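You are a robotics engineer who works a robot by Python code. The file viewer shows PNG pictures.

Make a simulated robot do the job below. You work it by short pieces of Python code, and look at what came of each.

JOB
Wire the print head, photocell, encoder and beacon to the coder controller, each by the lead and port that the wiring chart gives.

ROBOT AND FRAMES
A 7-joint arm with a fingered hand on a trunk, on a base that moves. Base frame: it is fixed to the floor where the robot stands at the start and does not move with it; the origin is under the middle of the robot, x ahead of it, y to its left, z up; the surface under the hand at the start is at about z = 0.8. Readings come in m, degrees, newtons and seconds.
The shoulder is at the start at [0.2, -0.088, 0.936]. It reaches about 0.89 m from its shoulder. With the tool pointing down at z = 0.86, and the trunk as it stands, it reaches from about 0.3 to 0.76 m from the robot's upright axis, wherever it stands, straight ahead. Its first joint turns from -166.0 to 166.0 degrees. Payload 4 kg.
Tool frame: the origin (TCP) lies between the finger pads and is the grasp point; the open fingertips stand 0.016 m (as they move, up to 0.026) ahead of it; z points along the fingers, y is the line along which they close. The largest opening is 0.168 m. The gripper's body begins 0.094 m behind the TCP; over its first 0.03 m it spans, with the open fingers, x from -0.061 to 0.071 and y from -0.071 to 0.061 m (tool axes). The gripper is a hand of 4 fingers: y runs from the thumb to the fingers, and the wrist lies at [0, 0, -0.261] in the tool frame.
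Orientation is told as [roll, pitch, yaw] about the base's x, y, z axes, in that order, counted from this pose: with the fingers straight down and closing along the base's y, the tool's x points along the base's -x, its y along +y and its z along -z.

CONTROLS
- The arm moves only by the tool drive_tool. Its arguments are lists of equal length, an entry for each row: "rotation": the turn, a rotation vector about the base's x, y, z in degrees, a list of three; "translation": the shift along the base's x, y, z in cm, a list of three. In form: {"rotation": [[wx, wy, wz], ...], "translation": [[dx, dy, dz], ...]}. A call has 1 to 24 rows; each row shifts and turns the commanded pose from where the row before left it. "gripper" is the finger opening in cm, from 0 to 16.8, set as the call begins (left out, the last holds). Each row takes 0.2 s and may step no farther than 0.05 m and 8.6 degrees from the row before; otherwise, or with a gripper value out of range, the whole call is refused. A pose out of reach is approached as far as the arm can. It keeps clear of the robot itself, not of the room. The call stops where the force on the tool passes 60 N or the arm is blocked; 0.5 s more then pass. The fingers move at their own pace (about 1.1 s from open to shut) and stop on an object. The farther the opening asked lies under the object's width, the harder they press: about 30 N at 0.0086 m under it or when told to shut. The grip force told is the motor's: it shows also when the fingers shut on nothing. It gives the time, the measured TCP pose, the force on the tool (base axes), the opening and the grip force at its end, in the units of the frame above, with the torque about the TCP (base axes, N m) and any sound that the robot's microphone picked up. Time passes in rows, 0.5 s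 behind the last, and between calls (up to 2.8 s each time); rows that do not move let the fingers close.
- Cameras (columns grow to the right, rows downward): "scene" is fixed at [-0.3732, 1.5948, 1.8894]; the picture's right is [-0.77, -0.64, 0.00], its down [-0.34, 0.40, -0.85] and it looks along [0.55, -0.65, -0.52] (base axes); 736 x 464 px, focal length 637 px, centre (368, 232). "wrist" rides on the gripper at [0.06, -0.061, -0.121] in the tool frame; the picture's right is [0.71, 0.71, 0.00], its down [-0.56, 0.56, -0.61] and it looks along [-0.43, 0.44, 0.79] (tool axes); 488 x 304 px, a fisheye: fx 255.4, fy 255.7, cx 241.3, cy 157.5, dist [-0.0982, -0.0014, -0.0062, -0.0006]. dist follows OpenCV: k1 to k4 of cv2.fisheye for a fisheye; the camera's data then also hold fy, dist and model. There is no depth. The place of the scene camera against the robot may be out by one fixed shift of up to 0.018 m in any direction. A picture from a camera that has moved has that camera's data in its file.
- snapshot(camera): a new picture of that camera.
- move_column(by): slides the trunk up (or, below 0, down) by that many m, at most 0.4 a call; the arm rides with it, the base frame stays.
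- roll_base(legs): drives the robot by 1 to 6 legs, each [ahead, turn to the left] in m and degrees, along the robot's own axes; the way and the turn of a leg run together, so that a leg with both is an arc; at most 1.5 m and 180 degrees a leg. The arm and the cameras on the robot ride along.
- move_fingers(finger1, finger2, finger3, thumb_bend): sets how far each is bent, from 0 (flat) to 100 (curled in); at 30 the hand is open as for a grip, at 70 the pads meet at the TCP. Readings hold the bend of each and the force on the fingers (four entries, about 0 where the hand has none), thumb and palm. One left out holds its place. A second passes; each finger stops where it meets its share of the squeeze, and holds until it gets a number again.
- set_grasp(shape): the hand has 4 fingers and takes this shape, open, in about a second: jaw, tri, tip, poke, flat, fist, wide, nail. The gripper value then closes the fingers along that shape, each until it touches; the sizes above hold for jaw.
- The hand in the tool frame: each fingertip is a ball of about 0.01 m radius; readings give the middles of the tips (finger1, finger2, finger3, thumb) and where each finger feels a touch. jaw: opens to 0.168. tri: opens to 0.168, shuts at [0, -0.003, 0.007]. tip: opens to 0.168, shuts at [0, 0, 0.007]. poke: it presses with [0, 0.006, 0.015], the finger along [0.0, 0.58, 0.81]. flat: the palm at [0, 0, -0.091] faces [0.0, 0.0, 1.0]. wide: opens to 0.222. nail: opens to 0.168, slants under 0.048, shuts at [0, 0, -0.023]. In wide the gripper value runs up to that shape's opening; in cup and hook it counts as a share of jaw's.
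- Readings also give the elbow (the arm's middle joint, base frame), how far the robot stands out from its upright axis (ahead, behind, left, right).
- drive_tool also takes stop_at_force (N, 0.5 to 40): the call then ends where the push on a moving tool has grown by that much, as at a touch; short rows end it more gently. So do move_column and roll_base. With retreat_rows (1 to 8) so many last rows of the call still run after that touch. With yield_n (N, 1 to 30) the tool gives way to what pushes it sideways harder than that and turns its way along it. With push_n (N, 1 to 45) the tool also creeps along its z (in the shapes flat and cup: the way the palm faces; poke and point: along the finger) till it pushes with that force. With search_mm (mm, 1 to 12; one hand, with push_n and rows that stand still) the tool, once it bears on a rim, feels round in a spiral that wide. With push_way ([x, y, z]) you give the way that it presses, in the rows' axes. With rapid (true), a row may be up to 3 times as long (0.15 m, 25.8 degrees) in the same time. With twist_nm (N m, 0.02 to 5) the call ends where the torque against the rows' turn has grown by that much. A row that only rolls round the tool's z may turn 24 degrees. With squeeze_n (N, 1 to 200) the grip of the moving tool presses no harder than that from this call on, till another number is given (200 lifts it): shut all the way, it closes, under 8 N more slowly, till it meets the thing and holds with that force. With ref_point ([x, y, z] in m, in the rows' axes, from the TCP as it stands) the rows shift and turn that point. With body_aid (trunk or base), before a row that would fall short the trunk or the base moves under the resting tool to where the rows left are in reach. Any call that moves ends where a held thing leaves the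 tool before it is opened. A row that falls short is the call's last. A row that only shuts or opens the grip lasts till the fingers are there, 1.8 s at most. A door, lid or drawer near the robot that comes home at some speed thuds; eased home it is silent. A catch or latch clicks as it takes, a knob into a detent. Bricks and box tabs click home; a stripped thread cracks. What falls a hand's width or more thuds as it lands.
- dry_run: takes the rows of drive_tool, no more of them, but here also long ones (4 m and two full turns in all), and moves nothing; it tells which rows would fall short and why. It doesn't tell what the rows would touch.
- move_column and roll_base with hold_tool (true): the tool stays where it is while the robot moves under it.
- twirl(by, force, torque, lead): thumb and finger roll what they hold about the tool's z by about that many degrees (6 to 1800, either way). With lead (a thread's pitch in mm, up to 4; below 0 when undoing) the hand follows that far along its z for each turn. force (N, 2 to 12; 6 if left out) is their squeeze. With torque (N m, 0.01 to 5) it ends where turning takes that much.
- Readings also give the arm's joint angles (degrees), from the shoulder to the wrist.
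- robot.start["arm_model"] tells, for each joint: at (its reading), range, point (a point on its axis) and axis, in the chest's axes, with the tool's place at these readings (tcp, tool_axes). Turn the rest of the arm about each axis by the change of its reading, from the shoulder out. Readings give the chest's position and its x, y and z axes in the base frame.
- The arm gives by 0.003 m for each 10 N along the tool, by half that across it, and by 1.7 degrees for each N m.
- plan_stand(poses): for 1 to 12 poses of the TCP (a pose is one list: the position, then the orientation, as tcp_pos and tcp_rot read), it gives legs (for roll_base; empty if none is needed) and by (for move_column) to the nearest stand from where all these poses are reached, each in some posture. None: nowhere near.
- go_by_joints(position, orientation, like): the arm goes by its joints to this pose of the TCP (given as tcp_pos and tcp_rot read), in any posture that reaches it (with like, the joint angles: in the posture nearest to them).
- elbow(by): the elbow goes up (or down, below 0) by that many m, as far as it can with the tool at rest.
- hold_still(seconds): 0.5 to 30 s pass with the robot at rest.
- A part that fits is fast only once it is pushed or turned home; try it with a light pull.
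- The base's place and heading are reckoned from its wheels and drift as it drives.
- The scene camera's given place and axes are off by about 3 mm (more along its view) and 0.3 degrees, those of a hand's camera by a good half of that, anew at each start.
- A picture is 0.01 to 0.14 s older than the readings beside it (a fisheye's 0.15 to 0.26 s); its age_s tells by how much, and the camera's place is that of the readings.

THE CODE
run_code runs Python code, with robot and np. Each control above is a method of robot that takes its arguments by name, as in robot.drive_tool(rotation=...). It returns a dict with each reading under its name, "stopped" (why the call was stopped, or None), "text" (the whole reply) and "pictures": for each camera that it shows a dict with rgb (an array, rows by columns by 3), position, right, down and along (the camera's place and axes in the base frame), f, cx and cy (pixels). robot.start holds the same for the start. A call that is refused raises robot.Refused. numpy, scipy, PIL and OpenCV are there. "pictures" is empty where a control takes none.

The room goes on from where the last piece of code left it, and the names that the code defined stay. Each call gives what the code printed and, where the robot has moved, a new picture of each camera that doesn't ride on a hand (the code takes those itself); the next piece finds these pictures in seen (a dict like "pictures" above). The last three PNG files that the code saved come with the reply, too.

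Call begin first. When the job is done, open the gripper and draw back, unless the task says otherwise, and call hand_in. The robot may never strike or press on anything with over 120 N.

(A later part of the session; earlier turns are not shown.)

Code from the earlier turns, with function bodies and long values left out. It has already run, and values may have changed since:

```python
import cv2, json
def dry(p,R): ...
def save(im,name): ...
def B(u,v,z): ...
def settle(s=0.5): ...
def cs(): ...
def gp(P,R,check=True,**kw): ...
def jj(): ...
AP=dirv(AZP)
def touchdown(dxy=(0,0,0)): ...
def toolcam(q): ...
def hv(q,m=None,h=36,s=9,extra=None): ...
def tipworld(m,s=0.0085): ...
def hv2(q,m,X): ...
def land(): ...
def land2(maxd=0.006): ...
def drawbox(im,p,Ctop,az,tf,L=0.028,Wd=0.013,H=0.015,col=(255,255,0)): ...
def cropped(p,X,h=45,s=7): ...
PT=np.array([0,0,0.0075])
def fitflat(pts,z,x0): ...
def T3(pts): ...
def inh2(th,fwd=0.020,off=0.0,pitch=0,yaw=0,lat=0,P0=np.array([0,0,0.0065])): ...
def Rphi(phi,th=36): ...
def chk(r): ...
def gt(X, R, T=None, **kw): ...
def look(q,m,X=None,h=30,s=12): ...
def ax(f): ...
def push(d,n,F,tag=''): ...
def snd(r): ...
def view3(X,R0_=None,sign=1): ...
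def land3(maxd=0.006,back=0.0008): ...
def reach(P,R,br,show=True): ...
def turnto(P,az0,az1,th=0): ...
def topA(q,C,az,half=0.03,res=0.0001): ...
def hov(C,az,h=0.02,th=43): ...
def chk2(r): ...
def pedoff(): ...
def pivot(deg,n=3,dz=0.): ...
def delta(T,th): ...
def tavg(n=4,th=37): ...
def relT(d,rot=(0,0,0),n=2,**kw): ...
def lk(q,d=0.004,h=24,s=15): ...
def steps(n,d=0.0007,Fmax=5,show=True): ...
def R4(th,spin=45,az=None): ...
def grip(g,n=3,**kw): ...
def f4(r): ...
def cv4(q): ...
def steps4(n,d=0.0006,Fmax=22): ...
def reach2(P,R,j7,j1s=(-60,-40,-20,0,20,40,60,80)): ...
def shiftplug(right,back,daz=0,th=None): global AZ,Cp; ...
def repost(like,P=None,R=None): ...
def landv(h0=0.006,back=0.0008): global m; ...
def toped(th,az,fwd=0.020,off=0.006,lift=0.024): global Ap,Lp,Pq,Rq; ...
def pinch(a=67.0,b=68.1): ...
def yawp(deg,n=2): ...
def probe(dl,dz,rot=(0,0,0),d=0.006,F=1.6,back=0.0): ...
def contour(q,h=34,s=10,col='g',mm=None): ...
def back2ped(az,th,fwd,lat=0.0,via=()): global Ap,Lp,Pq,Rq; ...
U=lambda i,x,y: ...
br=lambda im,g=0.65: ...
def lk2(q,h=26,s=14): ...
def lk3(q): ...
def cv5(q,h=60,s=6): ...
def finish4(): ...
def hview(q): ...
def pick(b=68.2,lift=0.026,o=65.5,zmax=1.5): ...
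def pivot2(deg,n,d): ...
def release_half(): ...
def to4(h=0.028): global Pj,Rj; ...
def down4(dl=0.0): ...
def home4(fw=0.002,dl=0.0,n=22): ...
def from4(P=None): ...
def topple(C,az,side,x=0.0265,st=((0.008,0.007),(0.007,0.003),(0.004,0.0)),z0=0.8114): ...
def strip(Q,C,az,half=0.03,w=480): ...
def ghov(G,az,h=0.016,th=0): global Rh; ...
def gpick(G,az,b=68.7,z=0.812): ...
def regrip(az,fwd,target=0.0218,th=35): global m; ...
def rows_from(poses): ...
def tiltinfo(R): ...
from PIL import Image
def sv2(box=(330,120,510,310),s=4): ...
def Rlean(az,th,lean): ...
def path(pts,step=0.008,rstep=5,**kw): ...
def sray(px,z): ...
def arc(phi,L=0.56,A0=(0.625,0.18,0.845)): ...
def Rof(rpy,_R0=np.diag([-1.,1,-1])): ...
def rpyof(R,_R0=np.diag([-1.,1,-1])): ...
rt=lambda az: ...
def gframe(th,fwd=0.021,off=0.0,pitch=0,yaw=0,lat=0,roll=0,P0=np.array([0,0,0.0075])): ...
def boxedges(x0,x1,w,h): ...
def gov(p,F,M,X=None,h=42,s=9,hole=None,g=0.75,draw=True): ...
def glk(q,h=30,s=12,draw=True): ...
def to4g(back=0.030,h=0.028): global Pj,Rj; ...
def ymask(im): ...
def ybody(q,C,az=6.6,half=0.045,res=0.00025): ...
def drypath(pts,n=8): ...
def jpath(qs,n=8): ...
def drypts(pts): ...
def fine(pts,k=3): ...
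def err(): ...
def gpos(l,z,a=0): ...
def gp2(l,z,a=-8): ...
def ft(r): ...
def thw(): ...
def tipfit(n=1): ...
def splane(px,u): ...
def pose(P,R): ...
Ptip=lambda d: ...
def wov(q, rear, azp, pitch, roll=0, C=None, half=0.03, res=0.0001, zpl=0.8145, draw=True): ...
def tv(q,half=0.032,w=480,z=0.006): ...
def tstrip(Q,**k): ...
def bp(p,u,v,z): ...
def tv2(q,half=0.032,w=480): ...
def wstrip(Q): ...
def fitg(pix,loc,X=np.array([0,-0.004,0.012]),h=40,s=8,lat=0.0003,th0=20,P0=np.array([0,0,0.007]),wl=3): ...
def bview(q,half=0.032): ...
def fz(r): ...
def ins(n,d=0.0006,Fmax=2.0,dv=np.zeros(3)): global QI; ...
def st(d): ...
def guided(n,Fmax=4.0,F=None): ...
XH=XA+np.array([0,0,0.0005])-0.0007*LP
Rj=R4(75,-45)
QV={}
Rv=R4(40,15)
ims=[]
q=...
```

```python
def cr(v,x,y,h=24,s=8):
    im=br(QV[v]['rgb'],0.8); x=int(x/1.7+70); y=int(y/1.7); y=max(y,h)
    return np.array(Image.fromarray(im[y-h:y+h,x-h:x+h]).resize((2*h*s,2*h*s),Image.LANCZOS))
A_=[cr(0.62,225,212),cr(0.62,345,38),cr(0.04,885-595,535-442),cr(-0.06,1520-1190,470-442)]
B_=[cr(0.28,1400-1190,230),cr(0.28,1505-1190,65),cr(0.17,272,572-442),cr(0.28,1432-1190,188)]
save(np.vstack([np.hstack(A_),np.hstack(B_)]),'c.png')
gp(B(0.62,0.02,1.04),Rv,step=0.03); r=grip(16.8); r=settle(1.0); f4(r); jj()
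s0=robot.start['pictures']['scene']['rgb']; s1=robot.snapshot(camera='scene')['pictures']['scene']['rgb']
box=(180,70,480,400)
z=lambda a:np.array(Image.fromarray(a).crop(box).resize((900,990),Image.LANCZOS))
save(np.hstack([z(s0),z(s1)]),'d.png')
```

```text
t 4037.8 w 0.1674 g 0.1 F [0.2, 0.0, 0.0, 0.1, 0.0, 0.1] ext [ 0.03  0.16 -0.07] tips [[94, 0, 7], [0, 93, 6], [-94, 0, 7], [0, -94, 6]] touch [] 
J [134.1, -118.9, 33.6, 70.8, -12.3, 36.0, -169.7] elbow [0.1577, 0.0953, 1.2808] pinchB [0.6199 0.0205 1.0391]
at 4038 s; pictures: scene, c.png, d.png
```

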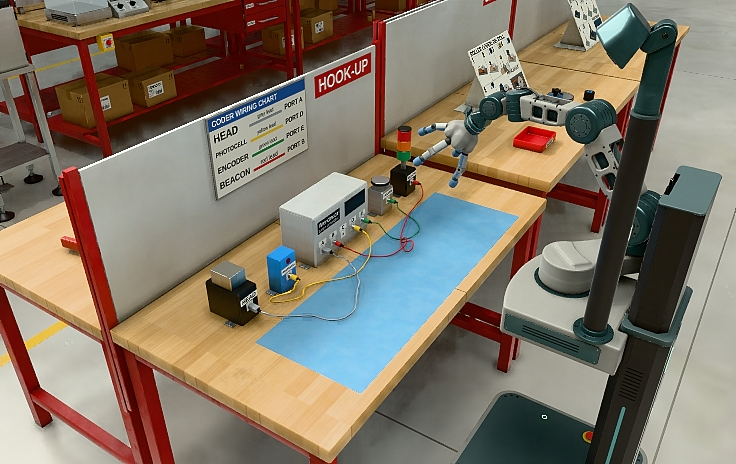

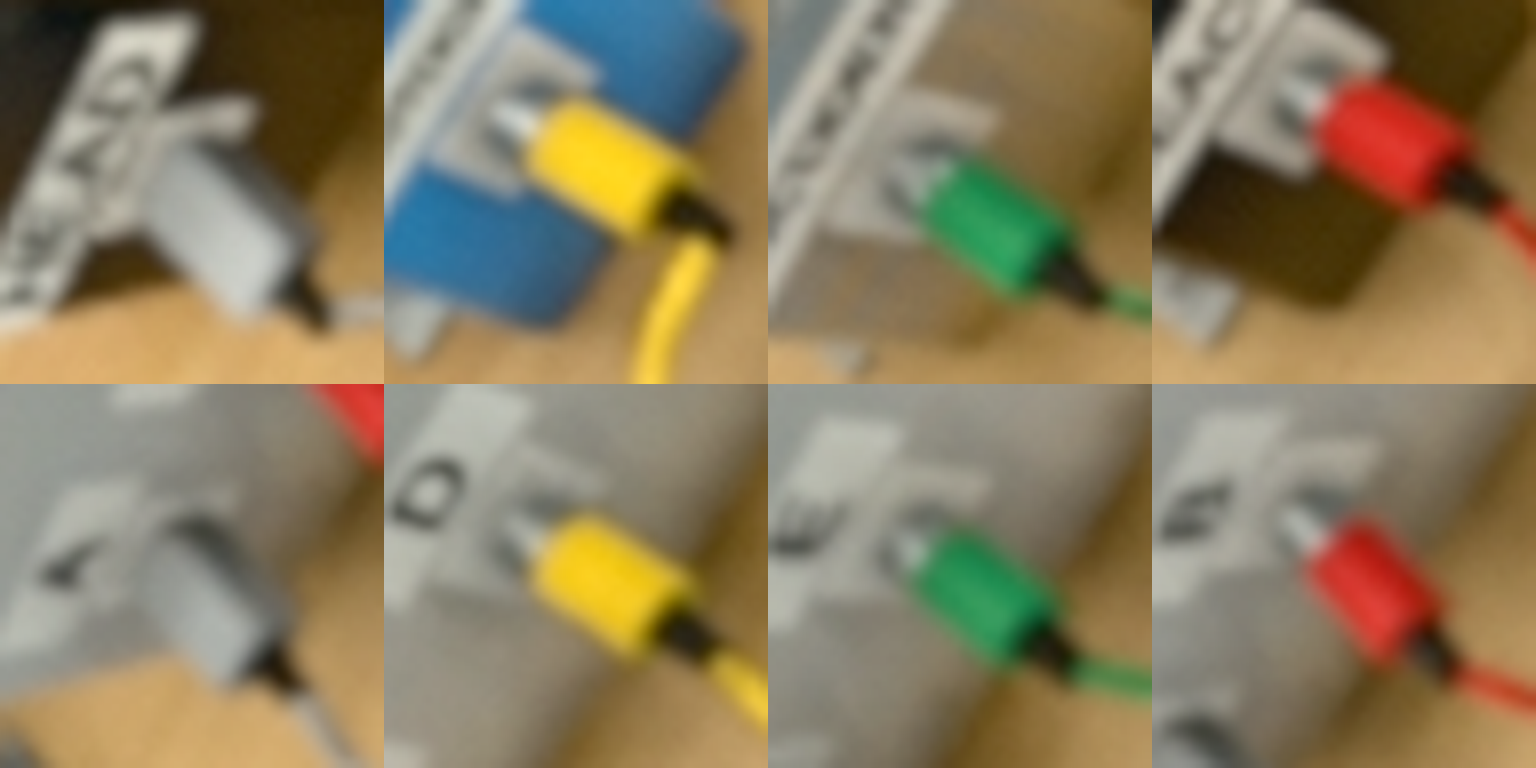

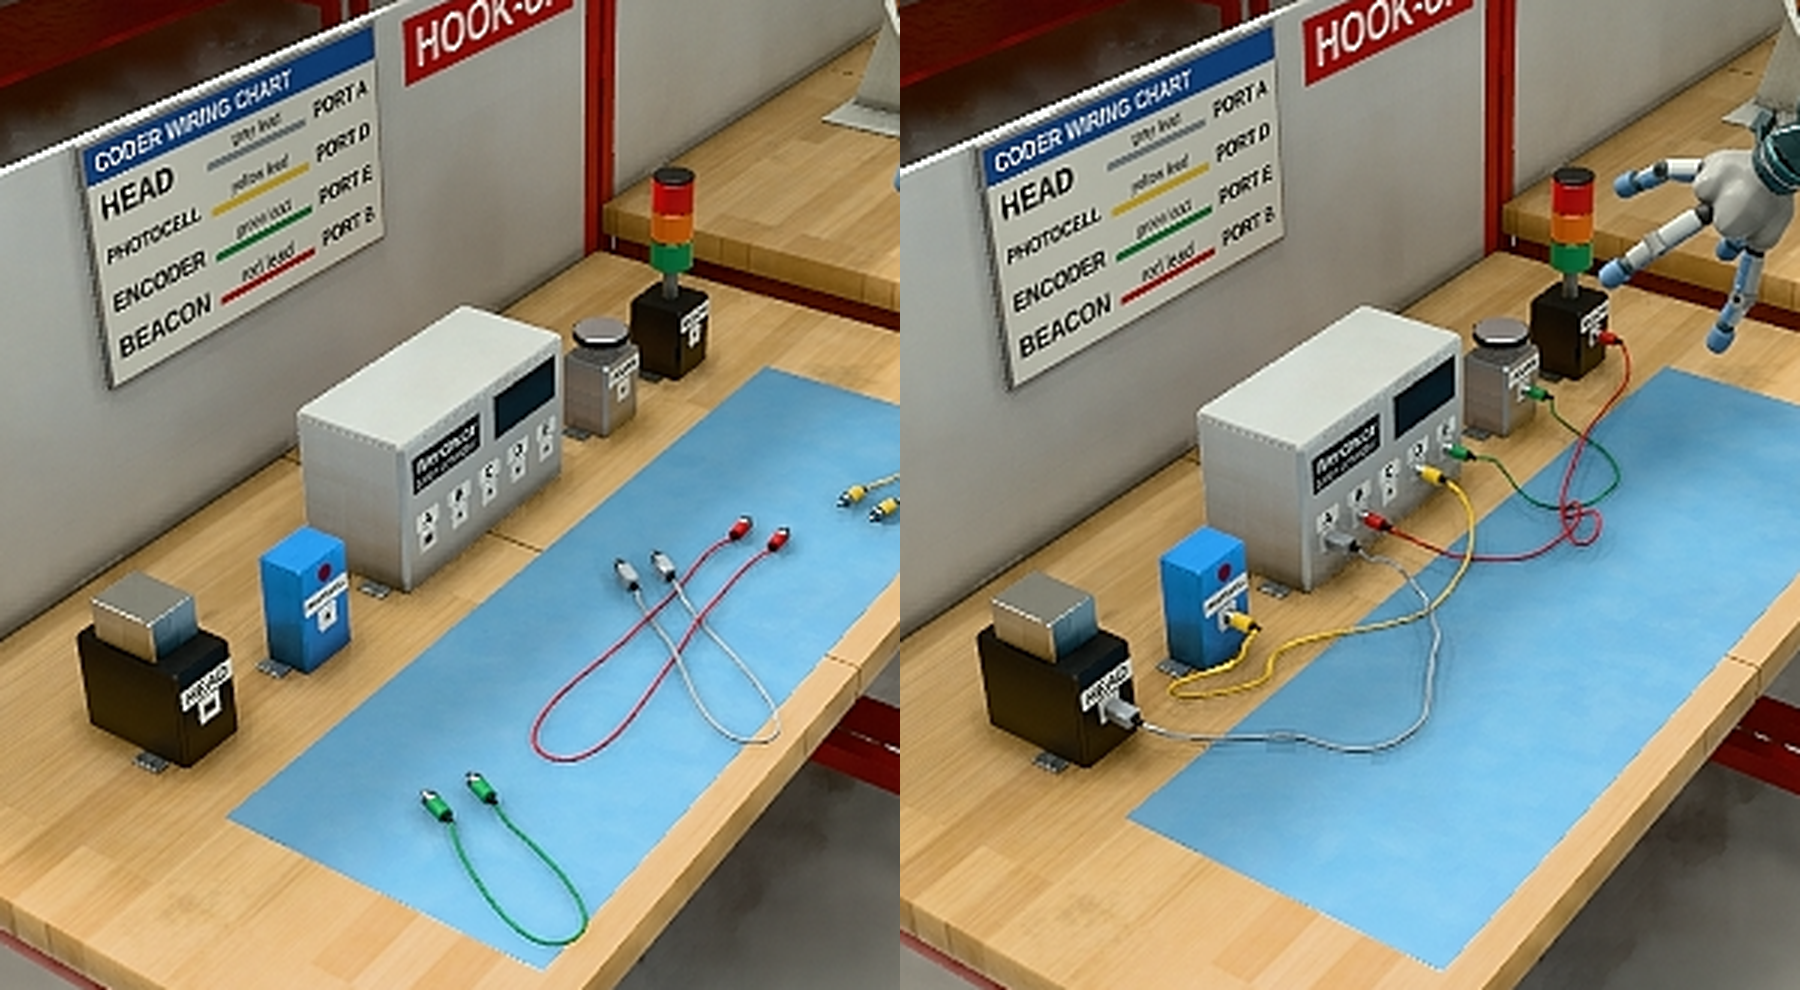

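```python
for P in (B(0.53,0.03,1.10),B(0.56,0.02,1.10),B(0.58,0.02,1.08)):
    t=dry(P-Rv@PT,Rv); print(t[:100].replace('\n',' | '))
    if t.startswith('every'):
        gp(P,Rv,step=0.025); break
r=settle(2.0); f4(r); jj(); print(snd(r))
```

```text
every row is in reach | fingertips at the last pose, as now bent (base frame): [[0.515, -0.003, 1.084]
t 4041.3 w 0.1674 g 0.1 F [0.0, 0.0, 0.1, 0.1, 0.0, 0.0] ext [ 0.23  0.02 -0.15] tips [[94, 0, 7], [0, 93, 6], [-94, 0, 7], [0, -94, 6]] touch [] 
J [131.8, -114.4, 9.1, 92.6, -14.5, 38.7, -169.5] elbow [0.0714, 0.1012, 1.3279] pinchB [0.5289 0.0296 1.0994]
[]
at 4041 s; pictures: scene
```

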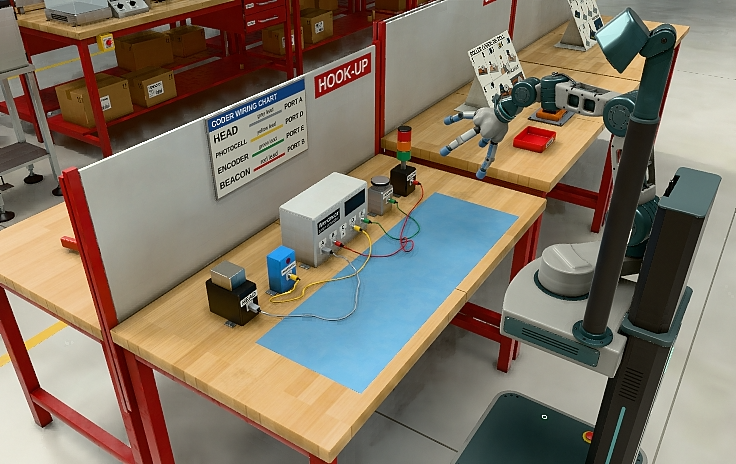

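Request:
hand_in()

```text
Handed in.
```

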